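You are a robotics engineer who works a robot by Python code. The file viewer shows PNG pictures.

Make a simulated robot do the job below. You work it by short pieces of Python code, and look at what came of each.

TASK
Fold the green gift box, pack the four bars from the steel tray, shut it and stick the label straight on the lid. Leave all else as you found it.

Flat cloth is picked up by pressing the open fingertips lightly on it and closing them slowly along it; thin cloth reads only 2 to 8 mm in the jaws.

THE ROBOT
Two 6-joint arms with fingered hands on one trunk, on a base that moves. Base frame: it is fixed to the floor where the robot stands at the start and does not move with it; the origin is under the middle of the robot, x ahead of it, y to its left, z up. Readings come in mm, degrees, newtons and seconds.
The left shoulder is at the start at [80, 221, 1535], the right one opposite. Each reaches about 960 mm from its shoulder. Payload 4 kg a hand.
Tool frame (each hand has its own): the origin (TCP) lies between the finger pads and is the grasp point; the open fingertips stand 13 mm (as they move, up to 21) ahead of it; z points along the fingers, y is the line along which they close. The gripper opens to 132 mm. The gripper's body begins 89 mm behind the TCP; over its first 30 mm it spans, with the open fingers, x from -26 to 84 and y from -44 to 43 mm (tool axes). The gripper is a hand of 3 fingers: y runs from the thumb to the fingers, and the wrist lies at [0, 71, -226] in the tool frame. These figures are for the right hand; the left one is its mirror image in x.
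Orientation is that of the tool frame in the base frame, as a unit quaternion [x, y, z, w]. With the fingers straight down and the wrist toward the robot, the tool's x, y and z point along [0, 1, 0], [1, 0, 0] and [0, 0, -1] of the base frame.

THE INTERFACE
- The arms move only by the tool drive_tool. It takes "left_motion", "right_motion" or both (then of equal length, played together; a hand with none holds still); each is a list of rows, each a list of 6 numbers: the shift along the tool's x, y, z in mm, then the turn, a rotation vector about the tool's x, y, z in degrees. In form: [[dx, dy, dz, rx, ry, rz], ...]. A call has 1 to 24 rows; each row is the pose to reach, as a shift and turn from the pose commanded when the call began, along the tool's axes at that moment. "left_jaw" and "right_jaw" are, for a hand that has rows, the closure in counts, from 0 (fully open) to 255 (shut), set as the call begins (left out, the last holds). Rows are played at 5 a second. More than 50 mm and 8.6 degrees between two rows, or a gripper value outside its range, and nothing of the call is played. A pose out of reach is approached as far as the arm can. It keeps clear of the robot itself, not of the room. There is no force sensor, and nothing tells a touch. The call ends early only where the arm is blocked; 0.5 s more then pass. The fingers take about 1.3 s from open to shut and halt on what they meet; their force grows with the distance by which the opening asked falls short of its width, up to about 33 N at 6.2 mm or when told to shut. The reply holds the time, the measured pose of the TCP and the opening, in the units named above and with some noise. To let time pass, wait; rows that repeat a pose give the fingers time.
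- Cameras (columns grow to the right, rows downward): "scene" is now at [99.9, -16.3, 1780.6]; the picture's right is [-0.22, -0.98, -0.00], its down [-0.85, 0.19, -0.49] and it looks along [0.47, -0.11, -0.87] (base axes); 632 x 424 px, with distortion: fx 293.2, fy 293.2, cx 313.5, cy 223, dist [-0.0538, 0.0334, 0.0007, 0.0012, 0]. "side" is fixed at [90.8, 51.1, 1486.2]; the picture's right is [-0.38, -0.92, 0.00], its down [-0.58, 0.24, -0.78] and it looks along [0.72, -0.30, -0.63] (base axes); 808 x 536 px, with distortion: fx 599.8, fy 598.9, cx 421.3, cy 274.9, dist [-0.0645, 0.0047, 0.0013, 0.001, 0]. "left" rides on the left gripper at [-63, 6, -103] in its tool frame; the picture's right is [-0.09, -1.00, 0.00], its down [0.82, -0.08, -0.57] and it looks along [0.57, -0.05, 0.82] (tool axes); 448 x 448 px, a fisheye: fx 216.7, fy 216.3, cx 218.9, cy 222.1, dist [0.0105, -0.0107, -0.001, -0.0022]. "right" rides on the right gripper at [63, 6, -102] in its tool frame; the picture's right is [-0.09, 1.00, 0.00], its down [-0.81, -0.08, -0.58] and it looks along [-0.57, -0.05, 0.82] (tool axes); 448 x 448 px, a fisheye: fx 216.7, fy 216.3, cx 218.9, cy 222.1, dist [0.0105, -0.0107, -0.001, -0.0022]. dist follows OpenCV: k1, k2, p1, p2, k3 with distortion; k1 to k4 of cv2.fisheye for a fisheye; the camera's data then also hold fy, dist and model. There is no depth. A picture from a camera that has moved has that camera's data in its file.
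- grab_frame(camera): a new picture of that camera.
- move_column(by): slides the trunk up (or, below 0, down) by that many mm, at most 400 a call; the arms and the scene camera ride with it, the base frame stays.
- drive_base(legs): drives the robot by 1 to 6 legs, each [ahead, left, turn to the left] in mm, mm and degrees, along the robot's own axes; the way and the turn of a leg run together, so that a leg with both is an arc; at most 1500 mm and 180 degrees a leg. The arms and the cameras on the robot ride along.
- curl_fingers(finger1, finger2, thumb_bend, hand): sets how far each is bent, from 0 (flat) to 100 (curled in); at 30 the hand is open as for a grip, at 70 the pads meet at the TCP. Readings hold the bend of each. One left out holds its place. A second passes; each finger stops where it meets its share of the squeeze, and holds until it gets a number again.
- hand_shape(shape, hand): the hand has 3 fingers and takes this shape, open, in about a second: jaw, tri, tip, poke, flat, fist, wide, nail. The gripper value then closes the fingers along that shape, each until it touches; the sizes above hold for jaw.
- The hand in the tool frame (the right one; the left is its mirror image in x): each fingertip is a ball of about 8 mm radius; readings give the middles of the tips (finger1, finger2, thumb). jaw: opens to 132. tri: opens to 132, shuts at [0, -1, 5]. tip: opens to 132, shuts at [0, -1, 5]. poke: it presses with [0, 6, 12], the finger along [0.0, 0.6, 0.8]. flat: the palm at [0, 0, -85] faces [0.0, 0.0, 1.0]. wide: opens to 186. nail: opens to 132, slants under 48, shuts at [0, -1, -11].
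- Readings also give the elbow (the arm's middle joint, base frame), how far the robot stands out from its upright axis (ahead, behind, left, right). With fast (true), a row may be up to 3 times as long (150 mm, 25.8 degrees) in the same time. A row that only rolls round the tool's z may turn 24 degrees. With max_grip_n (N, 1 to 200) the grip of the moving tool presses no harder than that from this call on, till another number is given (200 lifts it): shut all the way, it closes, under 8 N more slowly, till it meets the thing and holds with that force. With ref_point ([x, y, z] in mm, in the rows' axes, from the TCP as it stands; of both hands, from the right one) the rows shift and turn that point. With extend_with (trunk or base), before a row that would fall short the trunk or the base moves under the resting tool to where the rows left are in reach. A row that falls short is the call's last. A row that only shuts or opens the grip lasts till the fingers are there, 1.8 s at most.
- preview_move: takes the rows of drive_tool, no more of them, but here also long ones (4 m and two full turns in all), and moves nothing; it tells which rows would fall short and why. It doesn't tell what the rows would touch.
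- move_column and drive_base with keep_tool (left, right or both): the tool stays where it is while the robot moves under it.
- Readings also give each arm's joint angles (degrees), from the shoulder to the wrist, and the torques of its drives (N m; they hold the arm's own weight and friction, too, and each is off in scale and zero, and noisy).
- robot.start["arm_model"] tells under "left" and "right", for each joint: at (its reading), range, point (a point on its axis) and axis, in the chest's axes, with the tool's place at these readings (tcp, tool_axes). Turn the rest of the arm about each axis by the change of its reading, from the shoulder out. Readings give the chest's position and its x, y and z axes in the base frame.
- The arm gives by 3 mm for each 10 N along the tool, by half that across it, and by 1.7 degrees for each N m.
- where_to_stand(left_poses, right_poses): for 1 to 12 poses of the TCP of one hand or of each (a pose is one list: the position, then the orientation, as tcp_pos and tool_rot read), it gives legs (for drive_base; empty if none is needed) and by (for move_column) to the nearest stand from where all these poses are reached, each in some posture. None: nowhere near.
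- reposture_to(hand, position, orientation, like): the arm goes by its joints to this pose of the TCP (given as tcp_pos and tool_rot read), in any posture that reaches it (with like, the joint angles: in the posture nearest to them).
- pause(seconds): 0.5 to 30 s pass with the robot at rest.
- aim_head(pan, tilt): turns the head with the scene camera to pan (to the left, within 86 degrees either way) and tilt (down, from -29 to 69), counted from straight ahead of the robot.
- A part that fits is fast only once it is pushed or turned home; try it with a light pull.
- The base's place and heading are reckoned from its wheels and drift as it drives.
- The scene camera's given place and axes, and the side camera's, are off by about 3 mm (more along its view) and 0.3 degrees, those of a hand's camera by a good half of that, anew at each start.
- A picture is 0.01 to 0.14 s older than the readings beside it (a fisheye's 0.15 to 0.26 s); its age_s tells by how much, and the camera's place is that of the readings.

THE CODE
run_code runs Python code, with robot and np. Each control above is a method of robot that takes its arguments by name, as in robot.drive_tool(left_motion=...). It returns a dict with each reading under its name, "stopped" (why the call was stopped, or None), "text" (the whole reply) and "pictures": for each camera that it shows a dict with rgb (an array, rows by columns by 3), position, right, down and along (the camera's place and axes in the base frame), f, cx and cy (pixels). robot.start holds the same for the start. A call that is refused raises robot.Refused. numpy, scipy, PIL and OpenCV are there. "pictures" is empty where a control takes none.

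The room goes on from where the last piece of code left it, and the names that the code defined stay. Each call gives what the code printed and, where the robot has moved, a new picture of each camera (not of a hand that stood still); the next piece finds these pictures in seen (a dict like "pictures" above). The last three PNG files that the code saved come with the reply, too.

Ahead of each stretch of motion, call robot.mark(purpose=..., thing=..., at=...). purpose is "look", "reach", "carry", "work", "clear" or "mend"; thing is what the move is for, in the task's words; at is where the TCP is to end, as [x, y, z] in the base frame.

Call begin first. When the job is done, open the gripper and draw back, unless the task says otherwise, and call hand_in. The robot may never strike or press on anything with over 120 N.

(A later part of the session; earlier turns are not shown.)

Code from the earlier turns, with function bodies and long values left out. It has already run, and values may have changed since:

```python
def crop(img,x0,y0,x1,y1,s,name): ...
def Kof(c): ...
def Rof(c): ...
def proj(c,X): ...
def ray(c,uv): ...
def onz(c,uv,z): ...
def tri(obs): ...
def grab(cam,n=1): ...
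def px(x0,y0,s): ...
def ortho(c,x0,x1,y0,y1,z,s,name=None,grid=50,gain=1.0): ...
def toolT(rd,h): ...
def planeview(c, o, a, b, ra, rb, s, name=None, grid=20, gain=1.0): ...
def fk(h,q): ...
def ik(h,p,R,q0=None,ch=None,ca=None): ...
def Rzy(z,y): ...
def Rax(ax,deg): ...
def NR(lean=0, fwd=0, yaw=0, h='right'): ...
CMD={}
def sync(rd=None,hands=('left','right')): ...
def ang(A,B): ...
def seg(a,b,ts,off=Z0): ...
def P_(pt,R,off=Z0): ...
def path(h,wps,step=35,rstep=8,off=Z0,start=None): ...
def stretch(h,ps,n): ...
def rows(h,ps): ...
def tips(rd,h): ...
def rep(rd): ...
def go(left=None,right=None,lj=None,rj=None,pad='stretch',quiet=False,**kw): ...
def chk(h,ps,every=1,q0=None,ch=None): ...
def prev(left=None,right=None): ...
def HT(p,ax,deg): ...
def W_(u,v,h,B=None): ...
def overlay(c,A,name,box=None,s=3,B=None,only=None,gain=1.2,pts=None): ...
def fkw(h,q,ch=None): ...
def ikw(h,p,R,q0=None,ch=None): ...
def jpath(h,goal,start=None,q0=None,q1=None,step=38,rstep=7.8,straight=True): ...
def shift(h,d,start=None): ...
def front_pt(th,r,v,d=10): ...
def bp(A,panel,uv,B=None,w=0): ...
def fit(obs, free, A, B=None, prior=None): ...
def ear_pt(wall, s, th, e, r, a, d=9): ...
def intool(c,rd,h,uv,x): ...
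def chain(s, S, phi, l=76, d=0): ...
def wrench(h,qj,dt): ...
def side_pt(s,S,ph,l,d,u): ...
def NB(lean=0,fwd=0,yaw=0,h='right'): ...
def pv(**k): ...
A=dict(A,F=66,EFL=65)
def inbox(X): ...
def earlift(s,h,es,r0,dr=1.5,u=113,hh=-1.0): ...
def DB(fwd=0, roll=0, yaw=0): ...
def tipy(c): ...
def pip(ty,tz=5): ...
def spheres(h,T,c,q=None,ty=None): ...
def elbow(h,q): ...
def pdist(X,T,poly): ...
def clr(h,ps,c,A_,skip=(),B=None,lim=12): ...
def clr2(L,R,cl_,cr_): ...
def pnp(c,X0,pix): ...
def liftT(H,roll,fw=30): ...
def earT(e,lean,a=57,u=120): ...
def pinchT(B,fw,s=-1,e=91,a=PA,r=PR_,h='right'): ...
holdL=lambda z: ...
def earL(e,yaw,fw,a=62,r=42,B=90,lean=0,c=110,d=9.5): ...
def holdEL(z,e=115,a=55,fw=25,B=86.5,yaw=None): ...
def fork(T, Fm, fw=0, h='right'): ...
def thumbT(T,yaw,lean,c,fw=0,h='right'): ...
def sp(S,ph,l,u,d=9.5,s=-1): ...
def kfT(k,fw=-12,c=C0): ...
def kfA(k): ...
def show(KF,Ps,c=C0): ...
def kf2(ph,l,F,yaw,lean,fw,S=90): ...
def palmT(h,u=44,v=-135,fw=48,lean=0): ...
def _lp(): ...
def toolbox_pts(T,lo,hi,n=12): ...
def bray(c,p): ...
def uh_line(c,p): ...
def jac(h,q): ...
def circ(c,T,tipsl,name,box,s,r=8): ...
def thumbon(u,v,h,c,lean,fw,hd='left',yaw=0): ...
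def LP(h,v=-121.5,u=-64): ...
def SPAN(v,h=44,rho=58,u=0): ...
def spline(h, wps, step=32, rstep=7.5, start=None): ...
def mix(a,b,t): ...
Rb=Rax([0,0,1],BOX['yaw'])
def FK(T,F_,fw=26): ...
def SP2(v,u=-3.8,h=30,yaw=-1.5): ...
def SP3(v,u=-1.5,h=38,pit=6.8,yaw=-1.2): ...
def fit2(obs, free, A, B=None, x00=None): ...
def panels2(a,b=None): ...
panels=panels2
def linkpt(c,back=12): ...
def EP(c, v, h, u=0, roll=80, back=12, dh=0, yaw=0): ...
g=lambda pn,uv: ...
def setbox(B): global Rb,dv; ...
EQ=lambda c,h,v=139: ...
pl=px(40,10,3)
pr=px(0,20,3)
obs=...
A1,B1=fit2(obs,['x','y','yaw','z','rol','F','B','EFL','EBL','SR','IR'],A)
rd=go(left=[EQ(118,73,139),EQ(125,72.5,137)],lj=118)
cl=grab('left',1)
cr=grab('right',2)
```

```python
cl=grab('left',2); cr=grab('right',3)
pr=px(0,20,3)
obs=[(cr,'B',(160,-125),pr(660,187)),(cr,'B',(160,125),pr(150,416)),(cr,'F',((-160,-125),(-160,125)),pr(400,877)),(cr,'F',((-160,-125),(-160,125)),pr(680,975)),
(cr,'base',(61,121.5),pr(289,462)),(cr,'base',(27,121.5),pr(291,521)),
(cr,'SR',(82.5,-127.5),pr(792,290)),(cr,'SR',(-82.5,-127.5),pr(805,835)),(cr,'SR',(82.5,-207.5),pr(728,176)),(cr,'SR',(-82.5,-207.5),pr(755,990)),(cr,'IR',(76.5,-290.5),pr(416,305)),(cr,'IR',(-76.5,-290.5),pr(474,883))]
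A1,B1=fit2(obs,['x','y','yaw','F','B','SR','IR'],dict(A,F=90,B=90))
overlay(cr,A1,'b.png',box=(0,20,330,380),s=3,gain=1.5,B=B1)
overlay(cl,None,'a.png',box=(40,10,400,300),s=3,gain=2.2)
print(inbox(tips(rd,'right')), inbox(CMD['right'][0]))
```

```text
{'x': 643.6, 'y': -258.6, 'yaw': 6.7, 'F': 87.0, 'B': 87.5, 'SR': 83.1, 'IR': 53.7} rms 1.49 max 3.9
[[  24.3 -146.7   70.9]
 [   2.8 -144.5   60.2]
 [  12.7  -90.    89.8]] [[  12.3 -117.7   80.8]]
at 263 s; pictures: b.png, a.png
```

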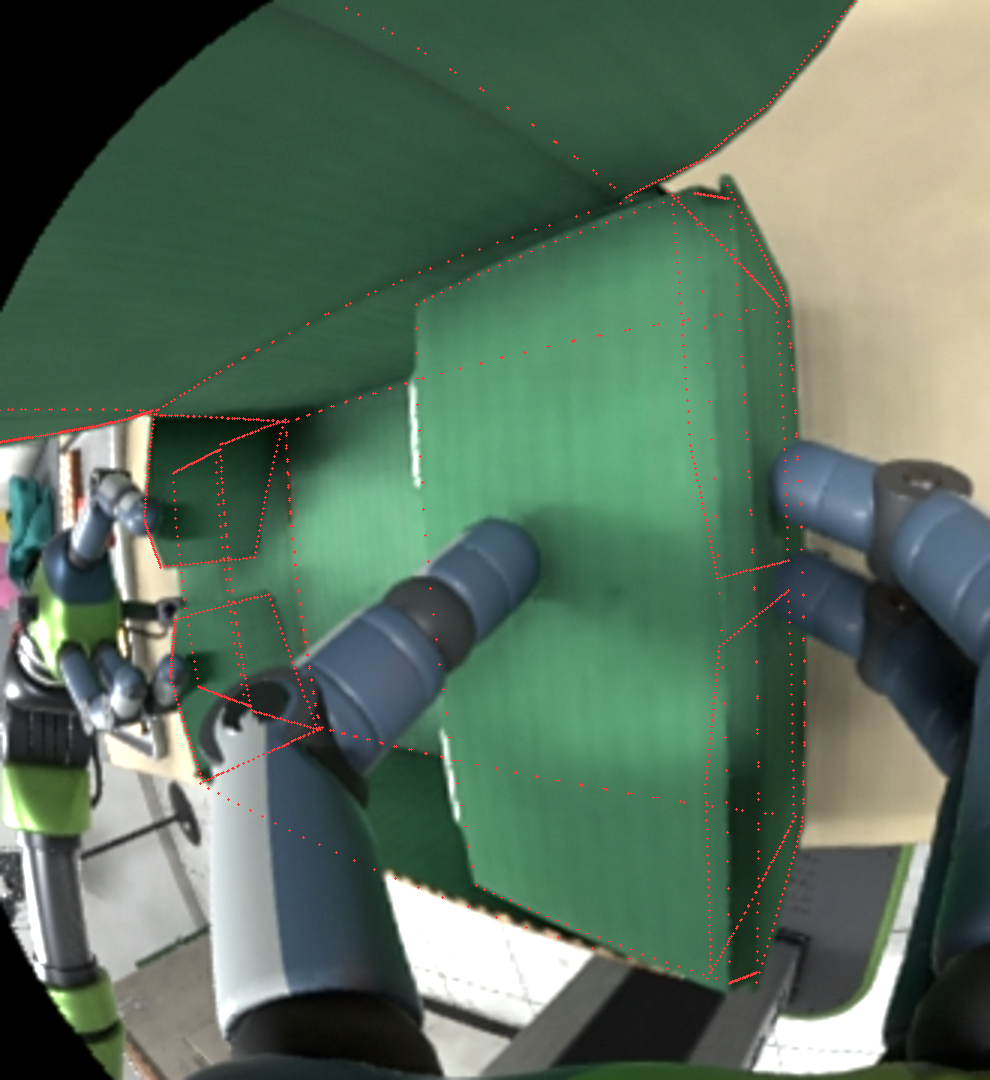

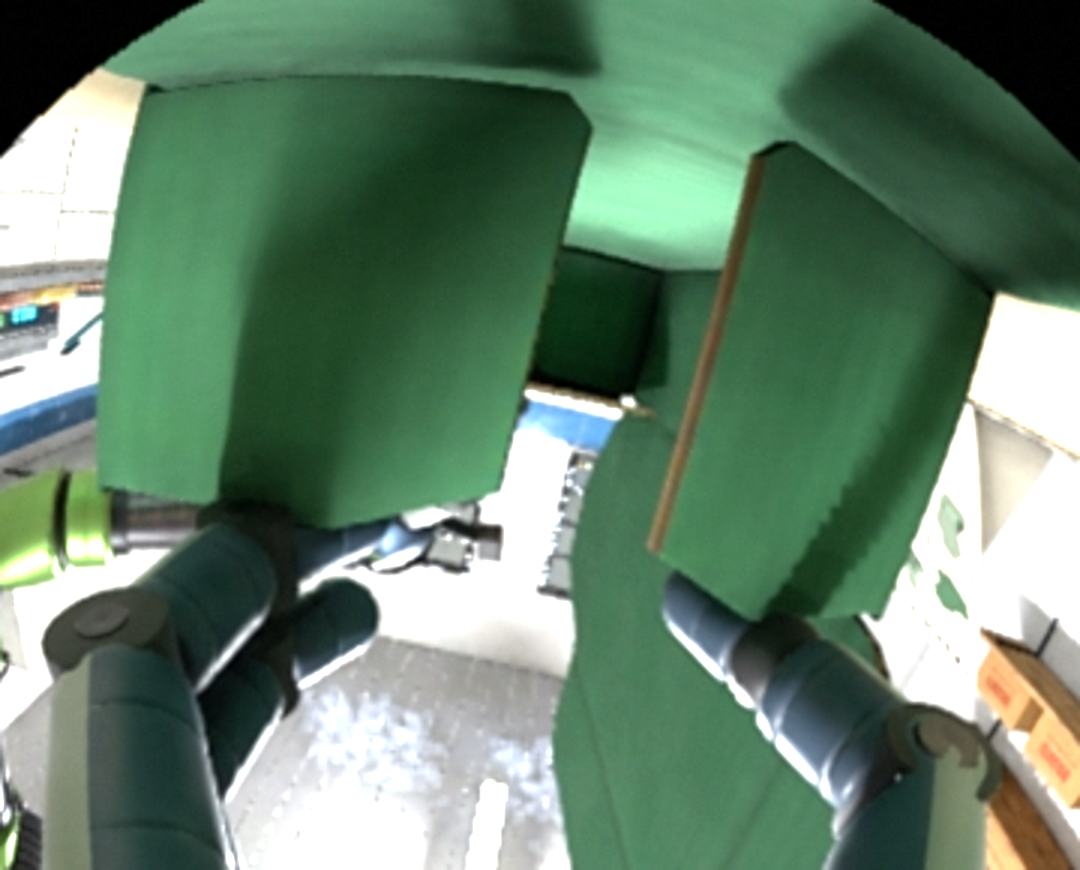

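```python
setbox(B1); A.update(A1)
W=[FK((8,-85,85),(8,-140.5,62)),FK((8,-82,70),(8,-141,59)),FK((8,-82,54),(8,-141.5,50)),FK((8,-82,40),(8,-141.5,38))]
print([round(c) for _,c in W])
ps=spline('right',[w[0] for w in W],step=12); chk('right',ps); clr('right',ps,171,A,skip=('SR','PR','IR','EFR','EBR'),lim=30)
robot.mark(purpose='work',thing='green gift box right inner wall',at=list(map(float,ps[-1][0])))
rd=go(right=ps)
print(inbox(tips(rd,'right')),inbox(tips(rd,'left')))
cl=grab('left',1); cr=grab('right',2)
overlay(cl,None,'a.png',box=(40,10,400,300),s=3,gain=2.2)
overlay(cr,None,'b.png',box=(0,20,330,380),s=3,gain=1.5)
```

```text
[172, 172, 173, 173]
right 5 rows; worst 0.0 qmin [  2.9  -1.8   0.   91.1  46.5 -89.2  66.4] qmax [ 12.7   0.9   0.   96.2  66.6 -79.7  68.6] end [  2.9  -1.8   0.   94.9  46.5 -79.7  67.8]
right clear {'base': (25.5, 4, 'f20'), 'table': (26.4, 4, 'f20')}
t 265.6 stopped None chest [128.8, -214.5, 1440.3]
left tcp [ 632.3 -127.2  886.6] err [1.9 3.5 6.8] aerr [ 0.1 -0.8  0. ] w 61.7 q [13.4, -4.2, 0.0, 75.1, 94.5, -51.5, 164.4]
   tips [[594.0, -139.4, 878.8], [594.5, -141.0, 902.5], [670.2, -123.8, 882.0]] local [[-12.1, 38.7, 5.4], [11.5, 41.4, 5.0], [0.4, -38.1, 4.2]] tq [-0.58, -0.15, -0.63, -1.89, -3.37, 0.95, -1.44]
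right tcp [ 661.4 -367.9  845.2] err [-1.  -0.9  0.1] aerr [ 0.3 -0.   0.2] w 43.3 q [3.2, -2.4, 0.0, 95.5, 46.9, -79.9, 67.4]
   tips [[677.1, -394.9, 845.0], [656.0, -398.8, 834.2], [659.4, -337.4, 842.2]] local [[11.5, 28.7, 4.6], [-12.5, 30.4, 4.9], [-0.3, -30.4, 4.5]] tq [-0.33, 10.12, -0.59, 6.0, 0.4, 0.43, -0.21]
[[  17.4 -139.3   43. ]
 [  -4.1 -140.7   32.2]
 [   6.5  -80.1   40.2]] [[-35.3 124.1  76.8]
 [-35.  122.5 100.5]
 [ 42.1 130.8  80. ]]
at 266 s; pictures: scene, right, left, side, a.png, b.png
```

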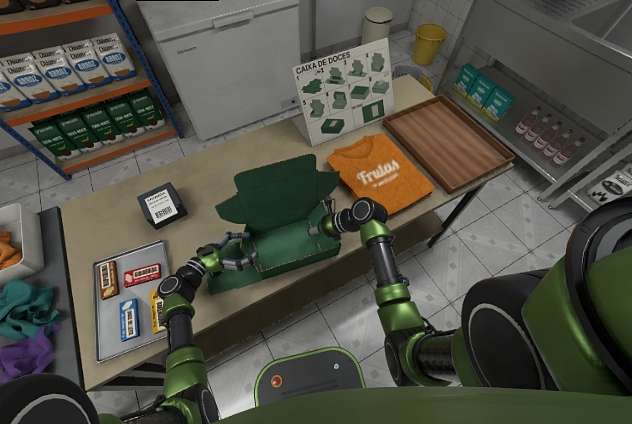

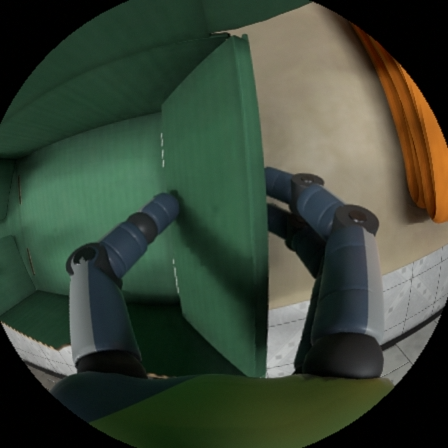

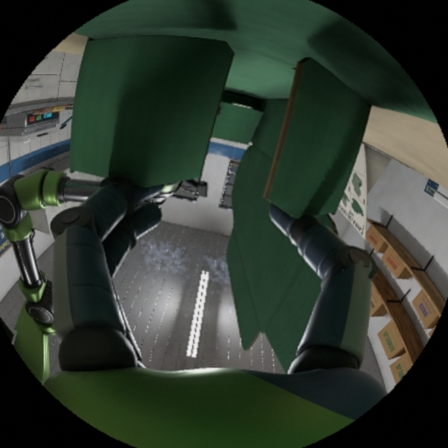

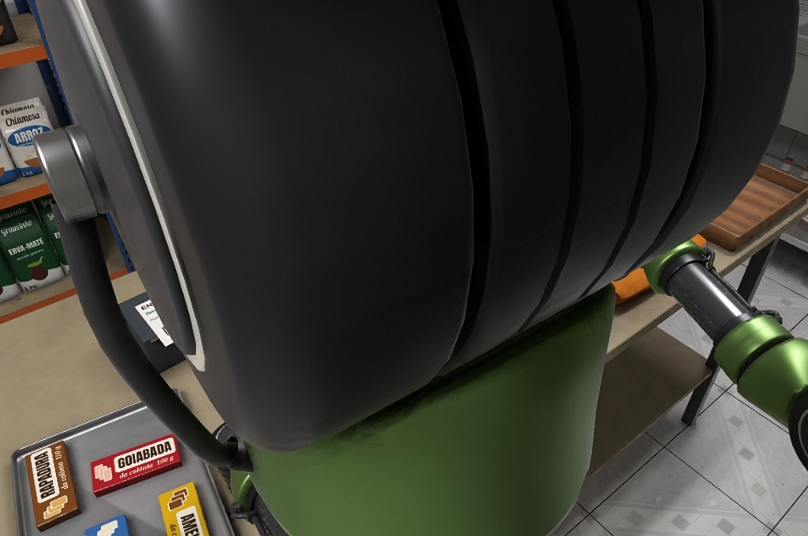

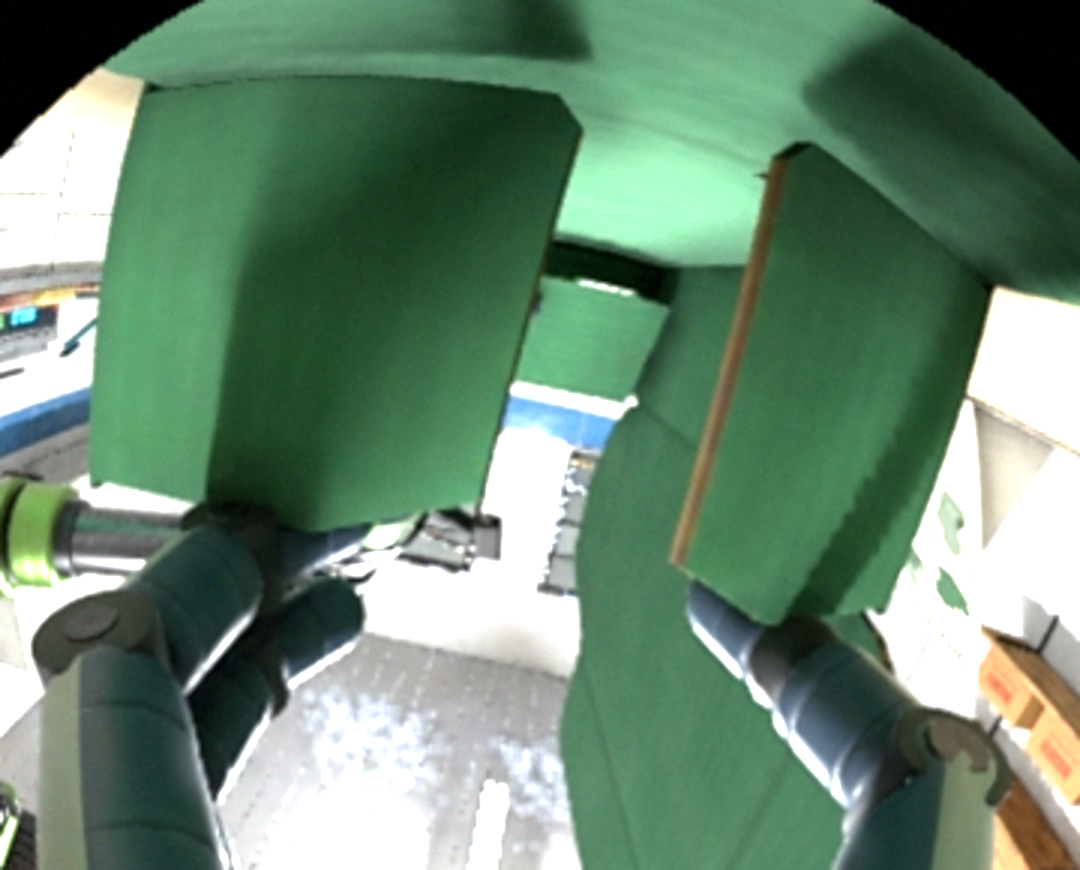

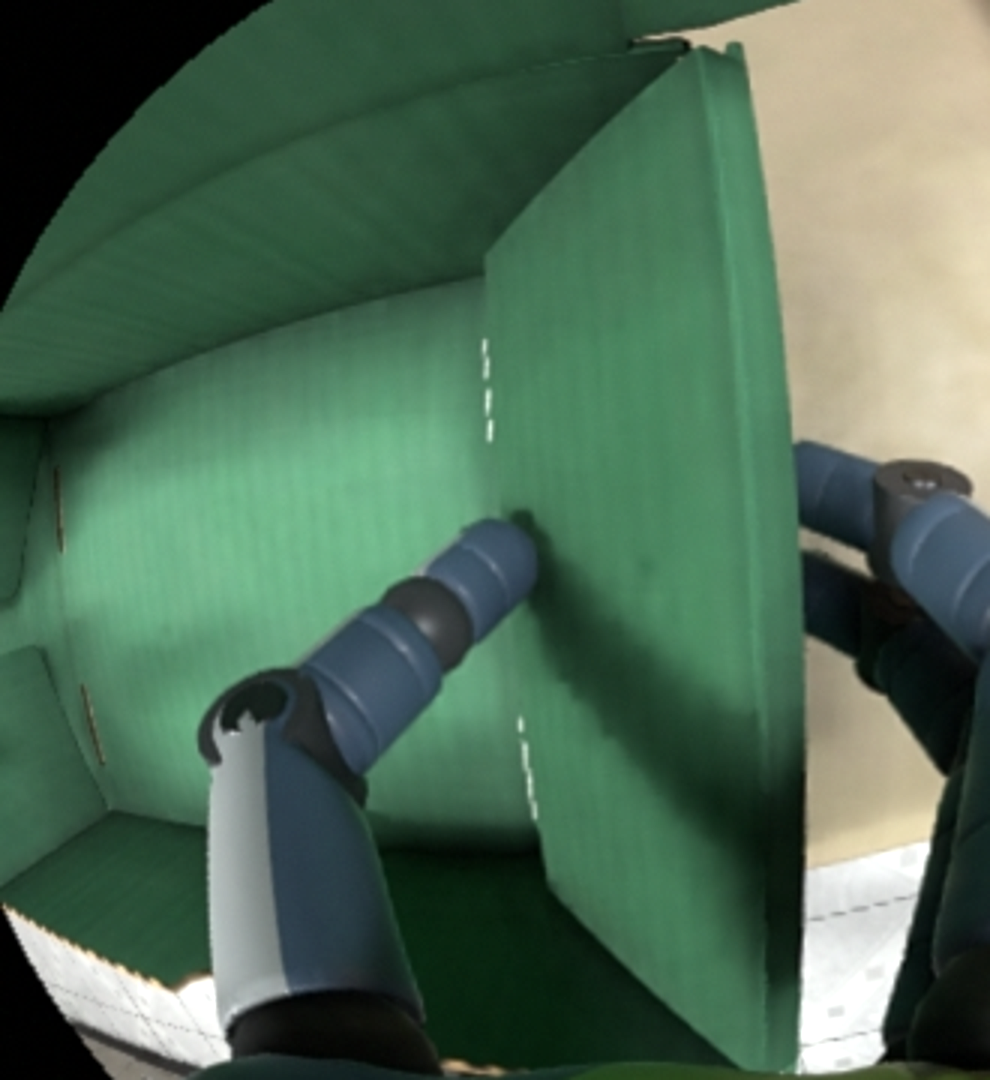

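```python
rd=go(left=[EQ(132,72,136)],lj=130,quiet=True); print(rd['left_width'])
T1,c1=FK((8,-94.5,36),(8,-140,36)); T2,c2=FK((8,-108,33),(8,-139,33)); T3,_=FK((8,-114.5,32),(8,-138.5,32))
robot.mark(purpose='work',thing='green gift box right inner wall',at=list(map(float,T3[0])))
rd=go(right=[T1],rj=c1,max_grip_n=12,quiet=True); print(rd['right_width'],inbox(tips(rd,'right')))
rd=go(right=[T2],rj=c2,quiet=True); print(rd['right_width'],inbox(tips(rd,'right')))
rd=go(right=[T3],rj=255)
print(inbox(tips(rd,'right')),inbox(tips(rd,'left')))
cl=grab('left',2); cr=grab('right',2)
overlay(cl,None,'a.png',box=(180,70,290,170),s=9,gain=2.2)
overlay(cr,None,'b.png',box=(0,10,330,380),s=3,gain=1.5)
```

```text
60.3
36.9 [[  18.5 -140.9   40.2]
 [  -3.2 -141.5   28.9]
 [   7.   -89.2   36.8]]
25.8 [[  19.8 -139.7   38.6]
 [  -2.4 -139.2   28.2]
 [   8.7 -106.2   34.6]]
t 269.5 stopped None chest [128.5, -213.5, 1440.1]
left tcp [ 631.8 -128.7  886.1] err [2.7 2.9 6.8] aerr [ 0.  -0.6  0. ] w 54.2 q [13.4, -4.4, 0.0, 75.1, 94.4, -51.5, 164.6]
   tips [[597.6, -138.3, 878.3], [596.1, -143.2, 902.0], [665.1, -127.0, 881.4]] local [[-12.0, 34.1, 3.7], [11.5, 39.6, 6.2], [0.0, -33.3, 4.9]] tq [-0.51, -0.13, -0.81, -0.55, -2.77, 0.67, -1.36]
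right tcp [ 663.  -383.9  837.3] err [-1.1 -2.4 -0.8] aerr [0.1 0.2 0.1] w 14.0 q [4.4, -2.0, 0.0, 94.4, 45.0, -80.2, 65.8]
   tips [[676.5, -392.6, 840.2], [655.3, -395.4, 828.2], [661.8, -369.7, 836.6]] local [[12.4, 10.2, 2.8], [-12.1, 10.5, 4.2], [0.1, -14.2, 0.9]] tq [-0.06, 9.31, -0.6, 6.28, 0.25, 0.4, -0.13]
[[  17.  -136.9   38.2]
 [  -4.4 -137.3   26.2]
 [   5.1 -112.5   34.6]] [[-31.6 124.8  76.3]
 [-33.7 120.1 100. ]
 [ 36.7 128.2  79.4]]
at 270 s; pictures: scene, right, left, side, a.png, b.png
```

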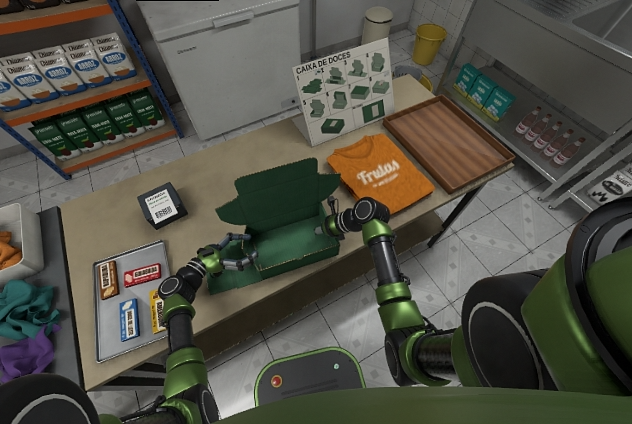

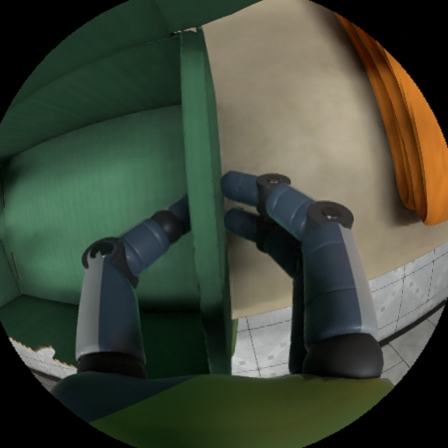

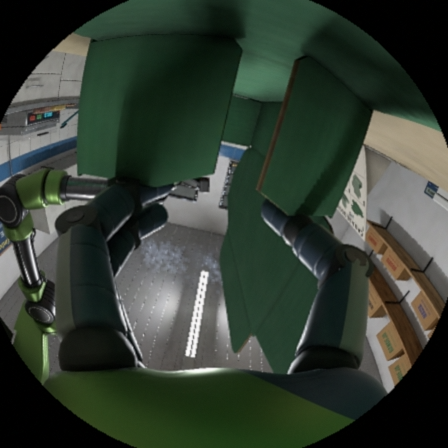

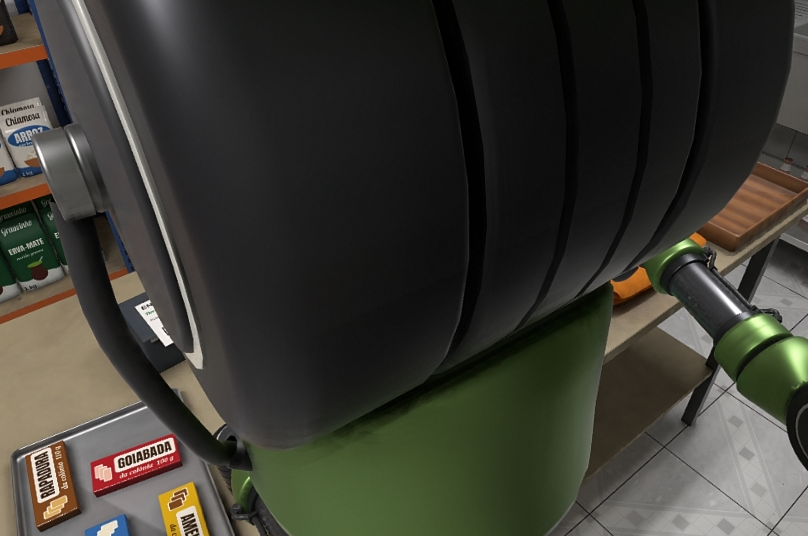

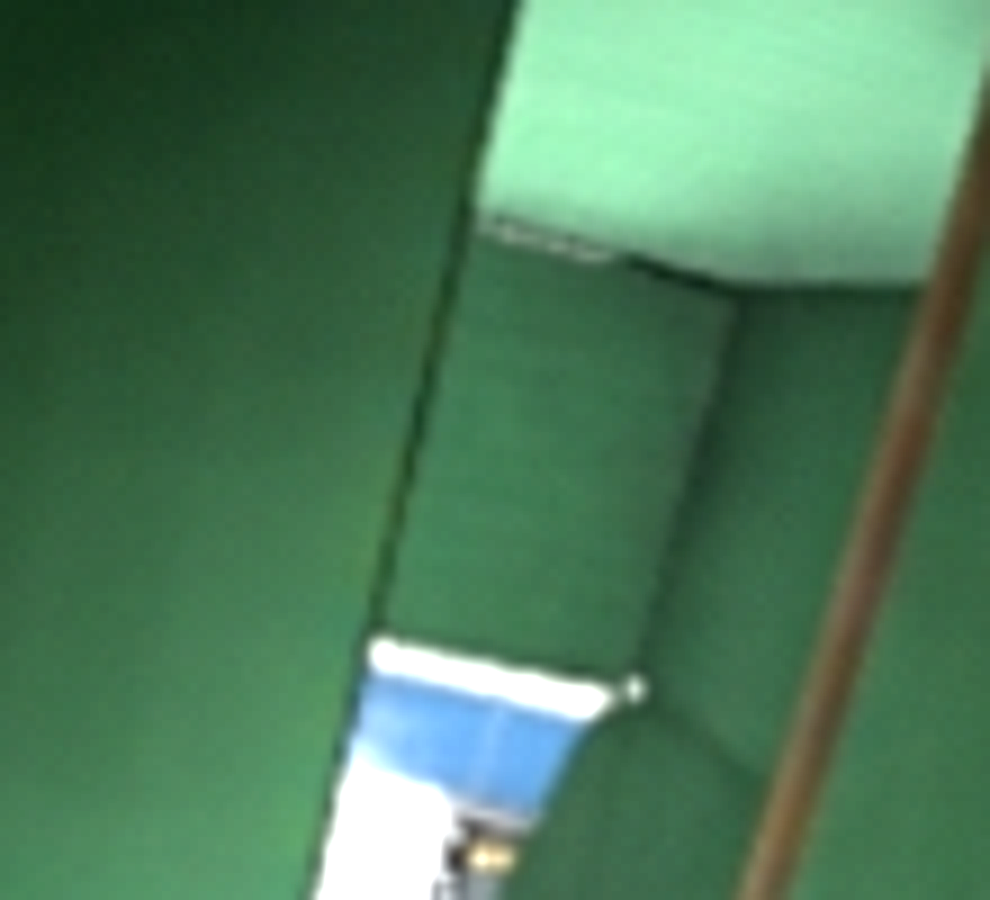

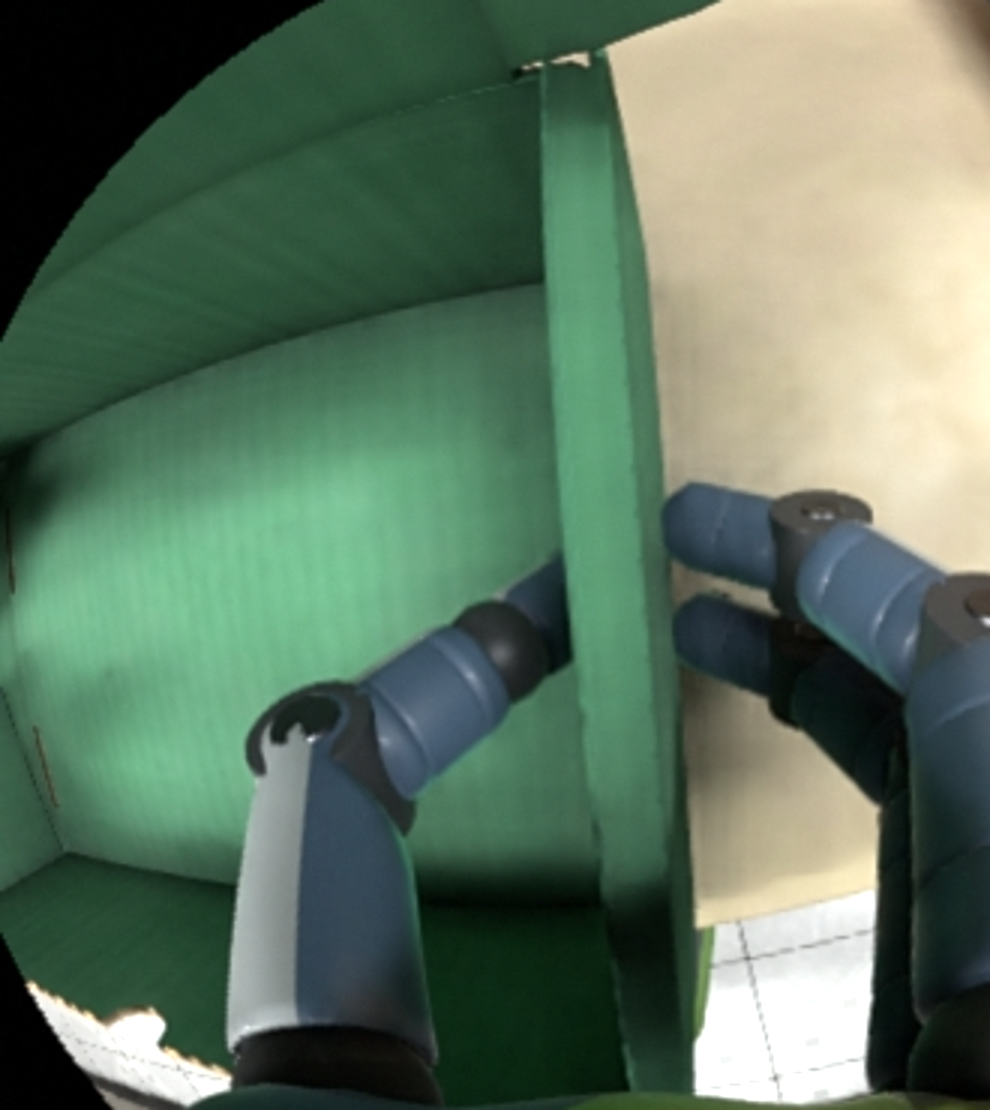

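```python
print([l for l in rd['text'].split('\n') if not l.startswith(('left_','right_'))])
cr=grab('right',4); cl=grab('left',4)
overlay(cr,None,'a.png',box=(155,10,225,60),s=14,gain=2)
overlay(cl,None,'b.png',box=(215,80,275,120),s=16,gain=3)
# model lines for scale
A3=dict(A,F=90,B=90,SR=90,PR=90,IR=90,EFL=78,EBL=65)
overlay(cl,A3,'c.png',box=(215,80,275,160),s=12,gain=3,only=['base','IR','B'])
```

```text
['clock: 269.5', "right joints allow a turn about the tool's z of: [80.0, -260.0]", 'trunk travel left (down, up): [-693.0, 147.0]', 'robot x, y, heading: [132.3, -214.1, -0.0]', 'stands out: [565.0, 290.0, 355.0, 310.0]', 'chest position: [128.5, -213.5, 1440.1]', 'chest axes: [[1.0, -0.0053, 0.0], [0.0053, 1.0, -0.0004], [0.0, 0.0004, 1.0]]', 'head pan, tilt: [-12.8, 60.7]']
at 270 s; pictures: a.png, b.png, c.png
```

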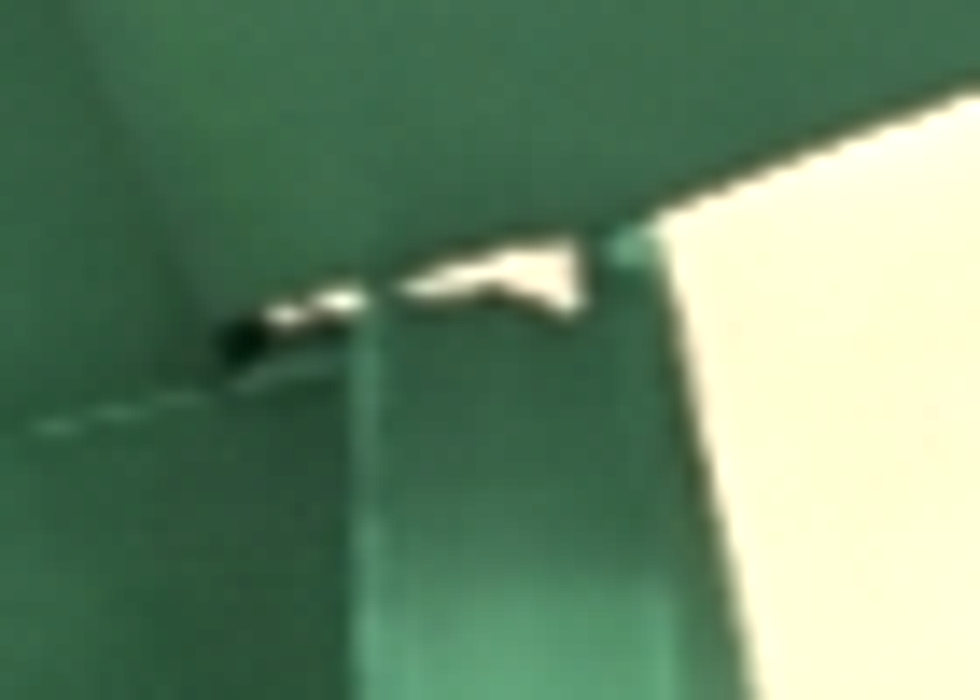

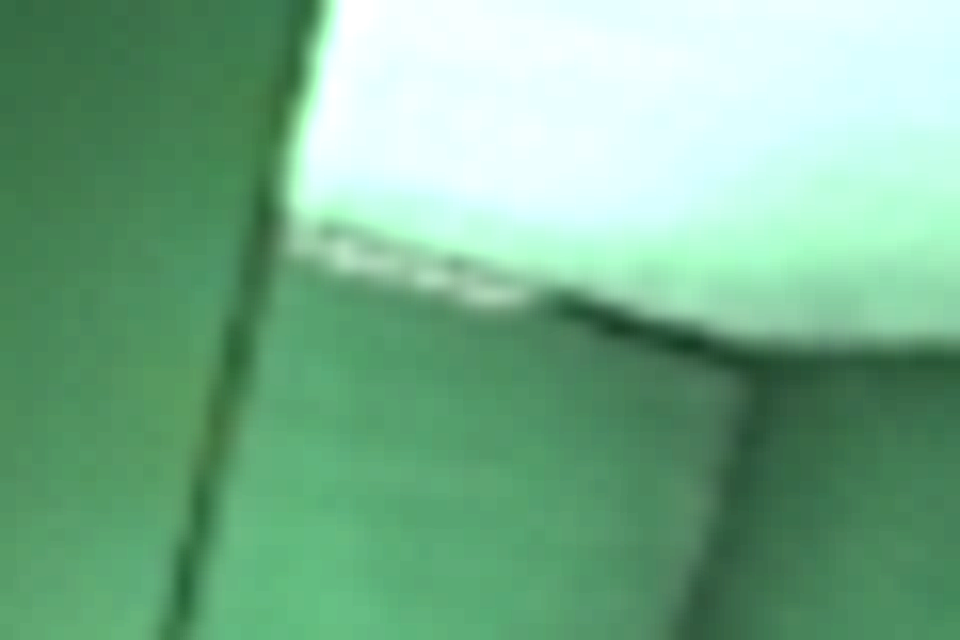

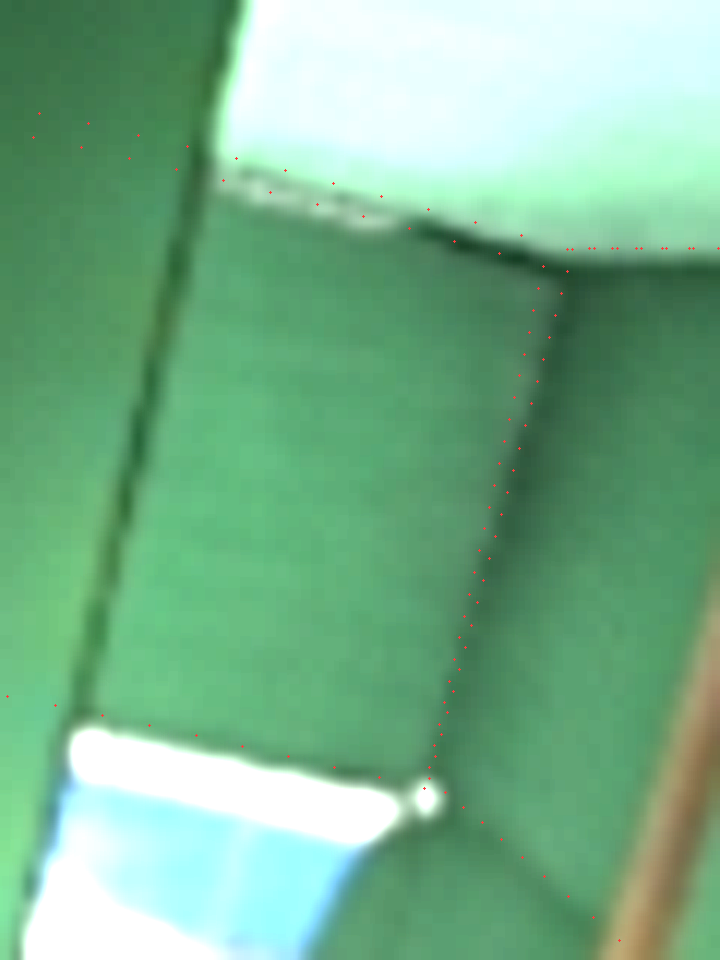

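```python
ps=[shift('right',[0,0,-d]) for d in (0,3,7,11)]
robot.mark(purpose='work',thing='green gift box right inner wall',at=list(map(float,ps[-1][0])))
rd=go(right=ps,max_grip_n=200)
print(inbox(tips(rd,'right')),inbox(tips(rd,'left')))
cr=grab('right',4); cl=grab('left',4)
overlay(cr,None,'a.png',box=(155,5,225,55),s=14,gain=2)
overlay(cl,None,'b.png',box=(215,80,275,120),s=16,gain=3)
```

```text
t 271.0 stopped None chest [126.4, -213.3, 1441.1]
left tcp [ 631.9 -128.1  887. ] err [2.8 3.5 7.7] aerr [ 0.  -0.7 -0.1] w 56.5 q [13.4, -4.3, 0.0, 74.9, 94.5, -51.5, 164.3]
   tips [[596.8, -139.4, 879.8], [595.9, -141.9, 903.5], [668.2, -124.4, 881.3]] local [[-11.4, 35.4, 5.2], [12.1, 39.8, 5.5], [-0.7, -36.7, 3.6]] tq [-0.59, 0.22, -0.74, -0.3, -2.87, 0.4, -1.2]
right tcp [ 663.7 -383.   834.4] err [-0.4 -1.5  7.3] aerr [ 0.  -0.5  0. ] w 12.8 q [4.3, -2.0, 0.0, 93.5, 45.2, -79.2, 65.1]
   tips [[676.9, -389.9, 836.2], [654.7, -392.0, 825.6], [663.5, -370.6, 832.9]] local [[11.8, 8.4, 3.9], [-12.9, 7.9, 3.4], [0.4, -12.3, 1.9]] tq [-0.91, 3.66, -0.55, 0.45, -0.75, -0.45, 0.29]
[[  17.7 -134.3   34.2]
 [  -4.6 -133.8   23.6]
 [   6.6 -113.6   30.9]] [[-32.6 123.8  77.8]
 [-33.8 121.4 101.5]
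 [ 40.  130.3  79.3]]
at 271 s; pictures: scene, right, side, a.png, b.png
```

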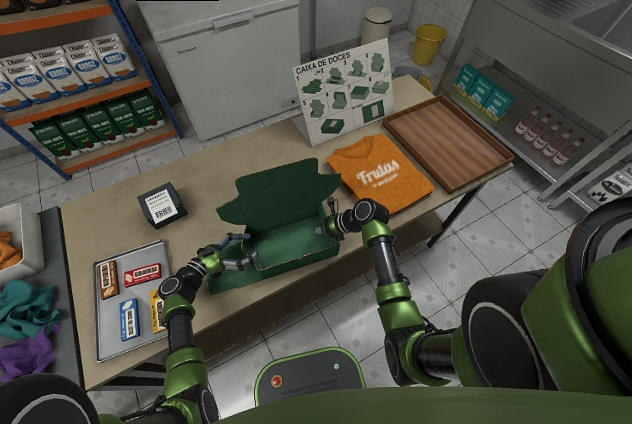

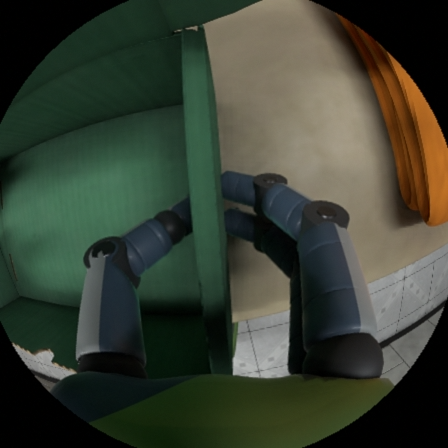

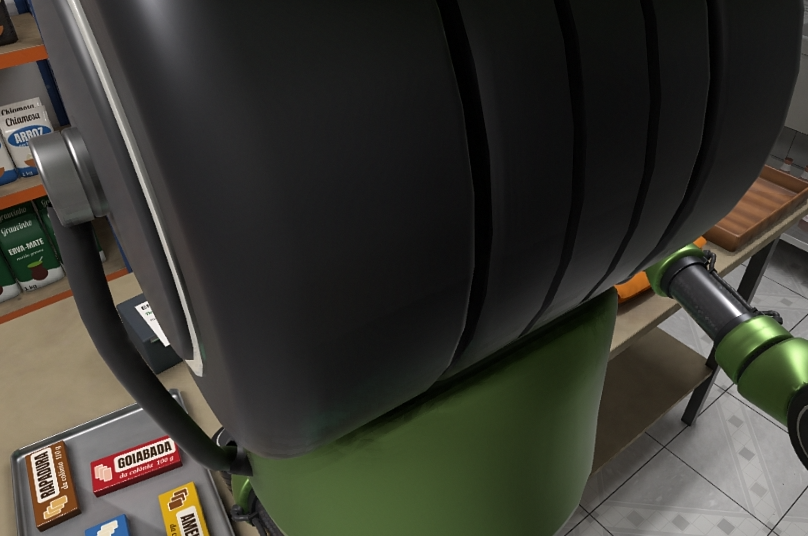

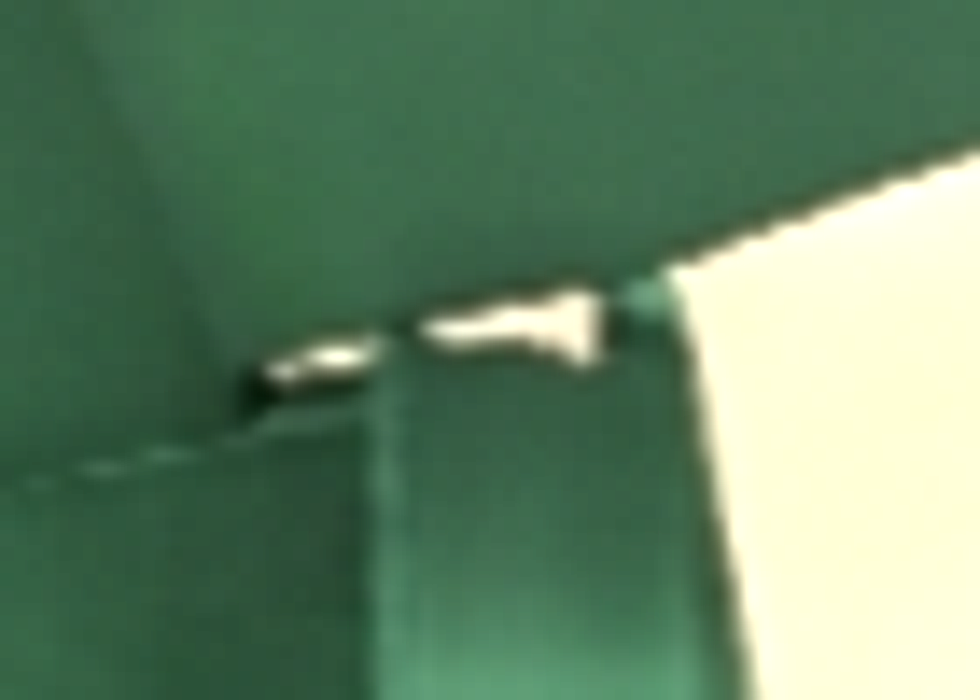

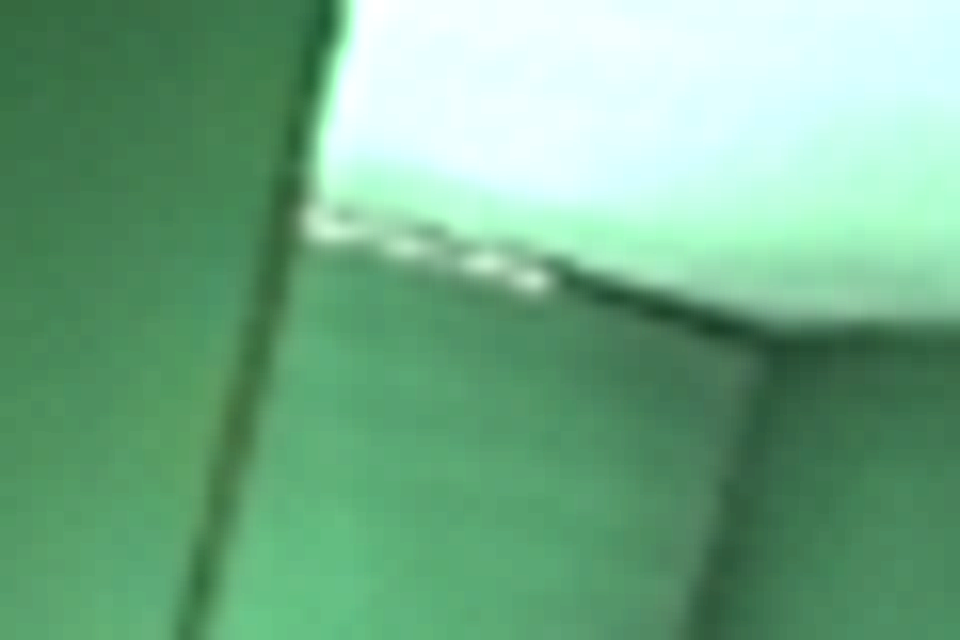

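```python
p0,R0=CMD['right']; du=Rb@np.array([1.,0,0])
ps=[(p0+[0,0,-d],Rax(du,-a)@R0) for d,a in((4,2),(8,4),(12,6),(15,8))]
chk('right',ps); S,N=spheres('right',ps[-1],240); print([(n,inbox(s[:3]).round(0).tolist()) for s,n in zip(S,N) if n in('th0','f10','cam','wrist')])
robot.mark(purpose='work',thing='green gift box right inner wall',at=list(map(float,ps[-1][0])))
rd=go(right=ps)
print(inbox(tips(rd,'right')),inbox(tips(rd,'left')))
print([l for l in rd['text'].split('\n') if not l.startswith(('left_','right_'))][:3])
cr=grab('right',4); cl=grab('left',4)
overlay(cr,None,'a.png',box=(165,0,235,50),s=14,gain=2)
overlay(cl,None,'b.png',box=(215,80,275,120),s=16,gain=3)
```

```text
right 4 rows; worst 0.0 qmin [ -0.2  -1.6   0.   90.4  37.  -77.2  64.7] qmax [  3.1  -1.2   0.   90.9  43.3 -73.7  66.2] end [ -0.2  -1.6   0.   90.4  37.  -73.7  66.2]
[('f10', [[19.0, -136.0, 13.0]]), ('th0', [[8.0, -113.0, 4.0]]), ('cam', [[15.0, -113.0, 134.0]]), ('cam', [[-4.0, -113.0, 133.0]]), ('wrist', [[-93.0, -167.0, 221.0]])]
t 272.4 stopped None chest [123.8, -212.1, 1439.9]
left tcp [ 629.3 -128.4  886. ] err [0.2 3.2 6.7] aerr [ 0.  -0.7 -0.1] w 57.3 q [13.3, -4.1, 0.0, 74.6, 94.6, -51.6, 164.3]
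   tips [[594.2, -139.7, 878.8], [593.3, -142.2, 902.5], [666.3, -125.9, 881.3]] local [[-11.4, 35.4, 5.2], [12.1, 39.8, 5.5], [0.4, -37.1, 4.8]] tq [-0.25, -0.15, -0.58, 0.52, -2.49, 0.1, -1.03]
right tcp [ 664.4 -380.6  831. ] err [ 0.3  0.9 18.9] aerr [ 0.4 -1.2 -0.3] w 16.4 q [-0.2, -2.7, 0.0, 94.6, 37.0, -74.9, 67.6]
   tips [[677.3, -389.7, 836.1], [656.5, -392.4, 823.7], [662.8, -370.9, 830.6]] local [[12.2, 11.1, 2.2], [-12.1, 9.8, 3.6], [0.0, -9.8, -1.1]] tq [0.43, -4.38, -0.53, -8.55, -2.28, -1.56, 0.94]
[[  18.2 -134.2   34.1]
 [  -2.8 -134.5   21.7]
 [   6.  -113.8   28.6]] [[-35.2 123.8  76.8]
 [-36.4 121.4 100.5]
 [ 38.  129.1  79.3]]
['clock: 272.4', "right joints allow a turn about the tool's z of: [70.0, -260.0]", 'trunk travel left (down, up): [-693.0, 147.0]']
at 272 s; pictures: scene, right, side, a.png, b.png
```

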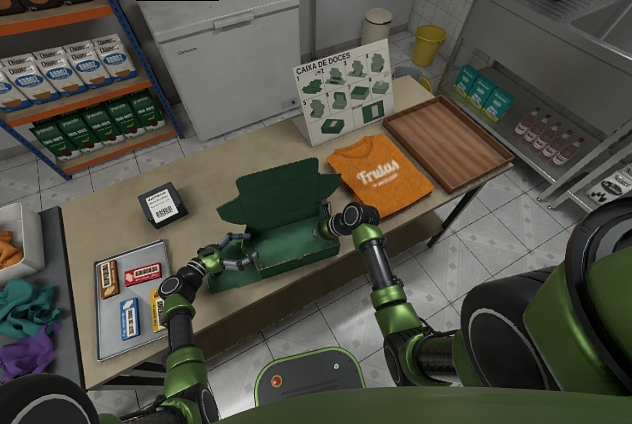

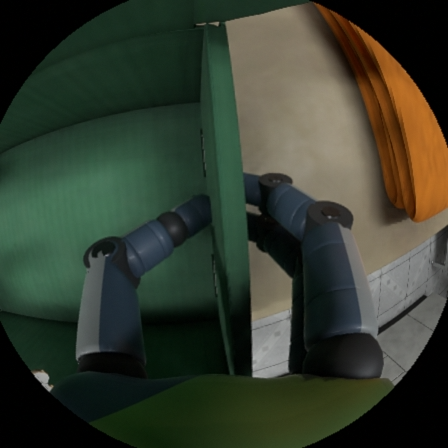

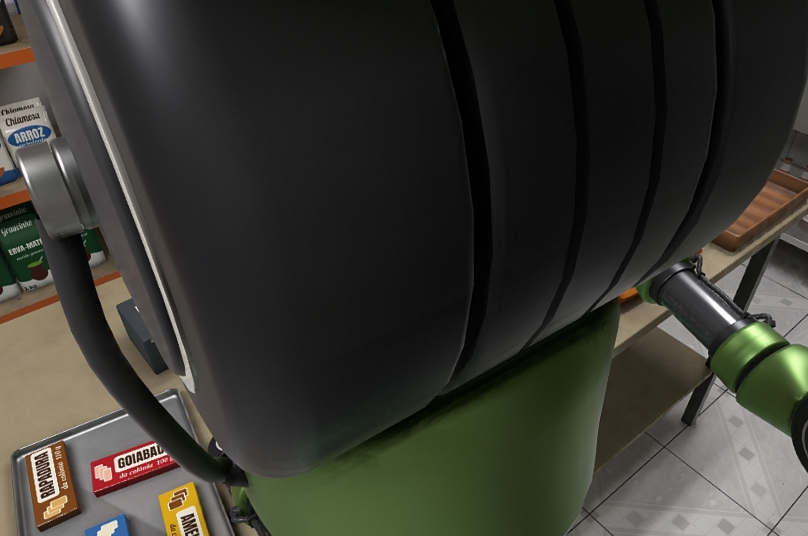

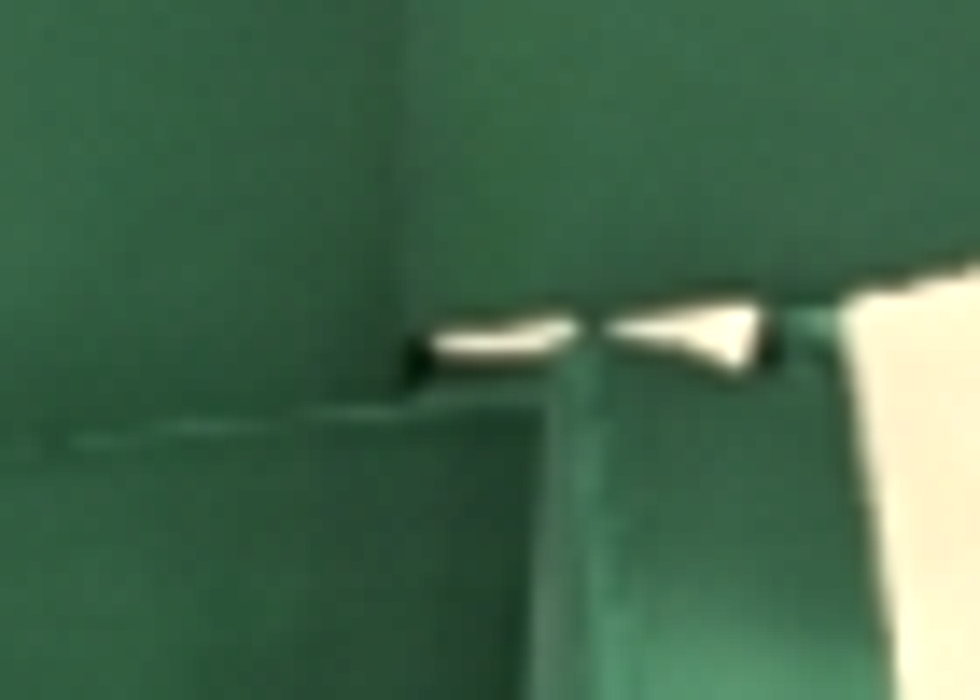

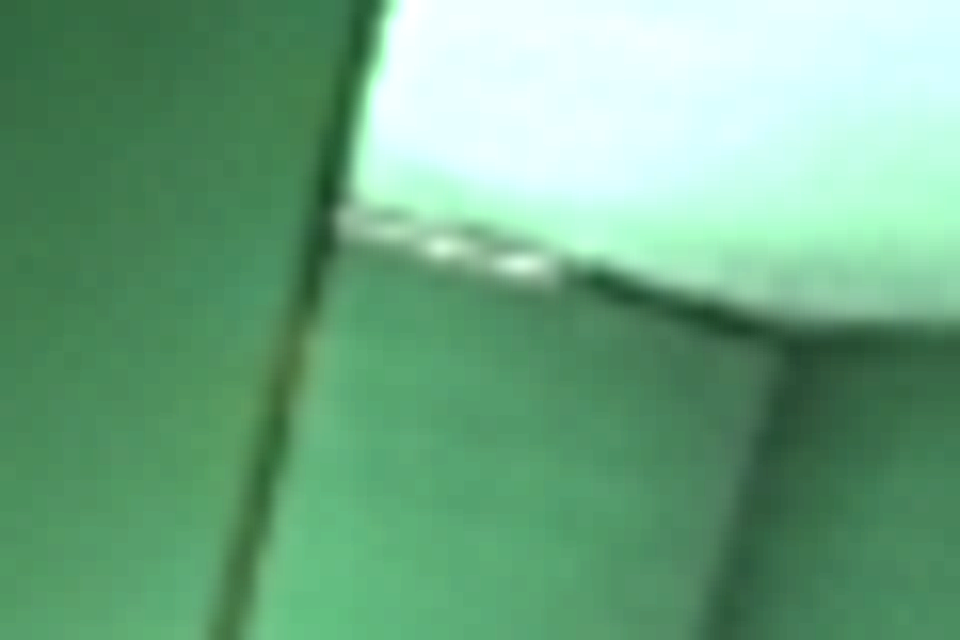

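```python
cr=grab('right',6)
overlay(cr,None,'a.png',box=(185,95,235,195),s=10,gain=2.5)
overlay(cr,None,'b.png',box=(195,235,245,335),s=10,gain=3.5)
print(inbox(cr['position']))
for q in [(203,135),(204,175),(201,104)]: print(bray(cr,q))
```

```text
[[  15.9 -113.7  147.8]]
(array([  15.9, -113.7,  147.8]), array([ 0.3, -0. , -1. ]))
(array([  15.9, -113.7,  147.8]), array([ 0.1, -0. , -1. ]))
(array([  15.9, -113.7,  147.8]), array([ 0.4, -0. , -0.9]))
at 272 s; pictures: a.png, b.png
```

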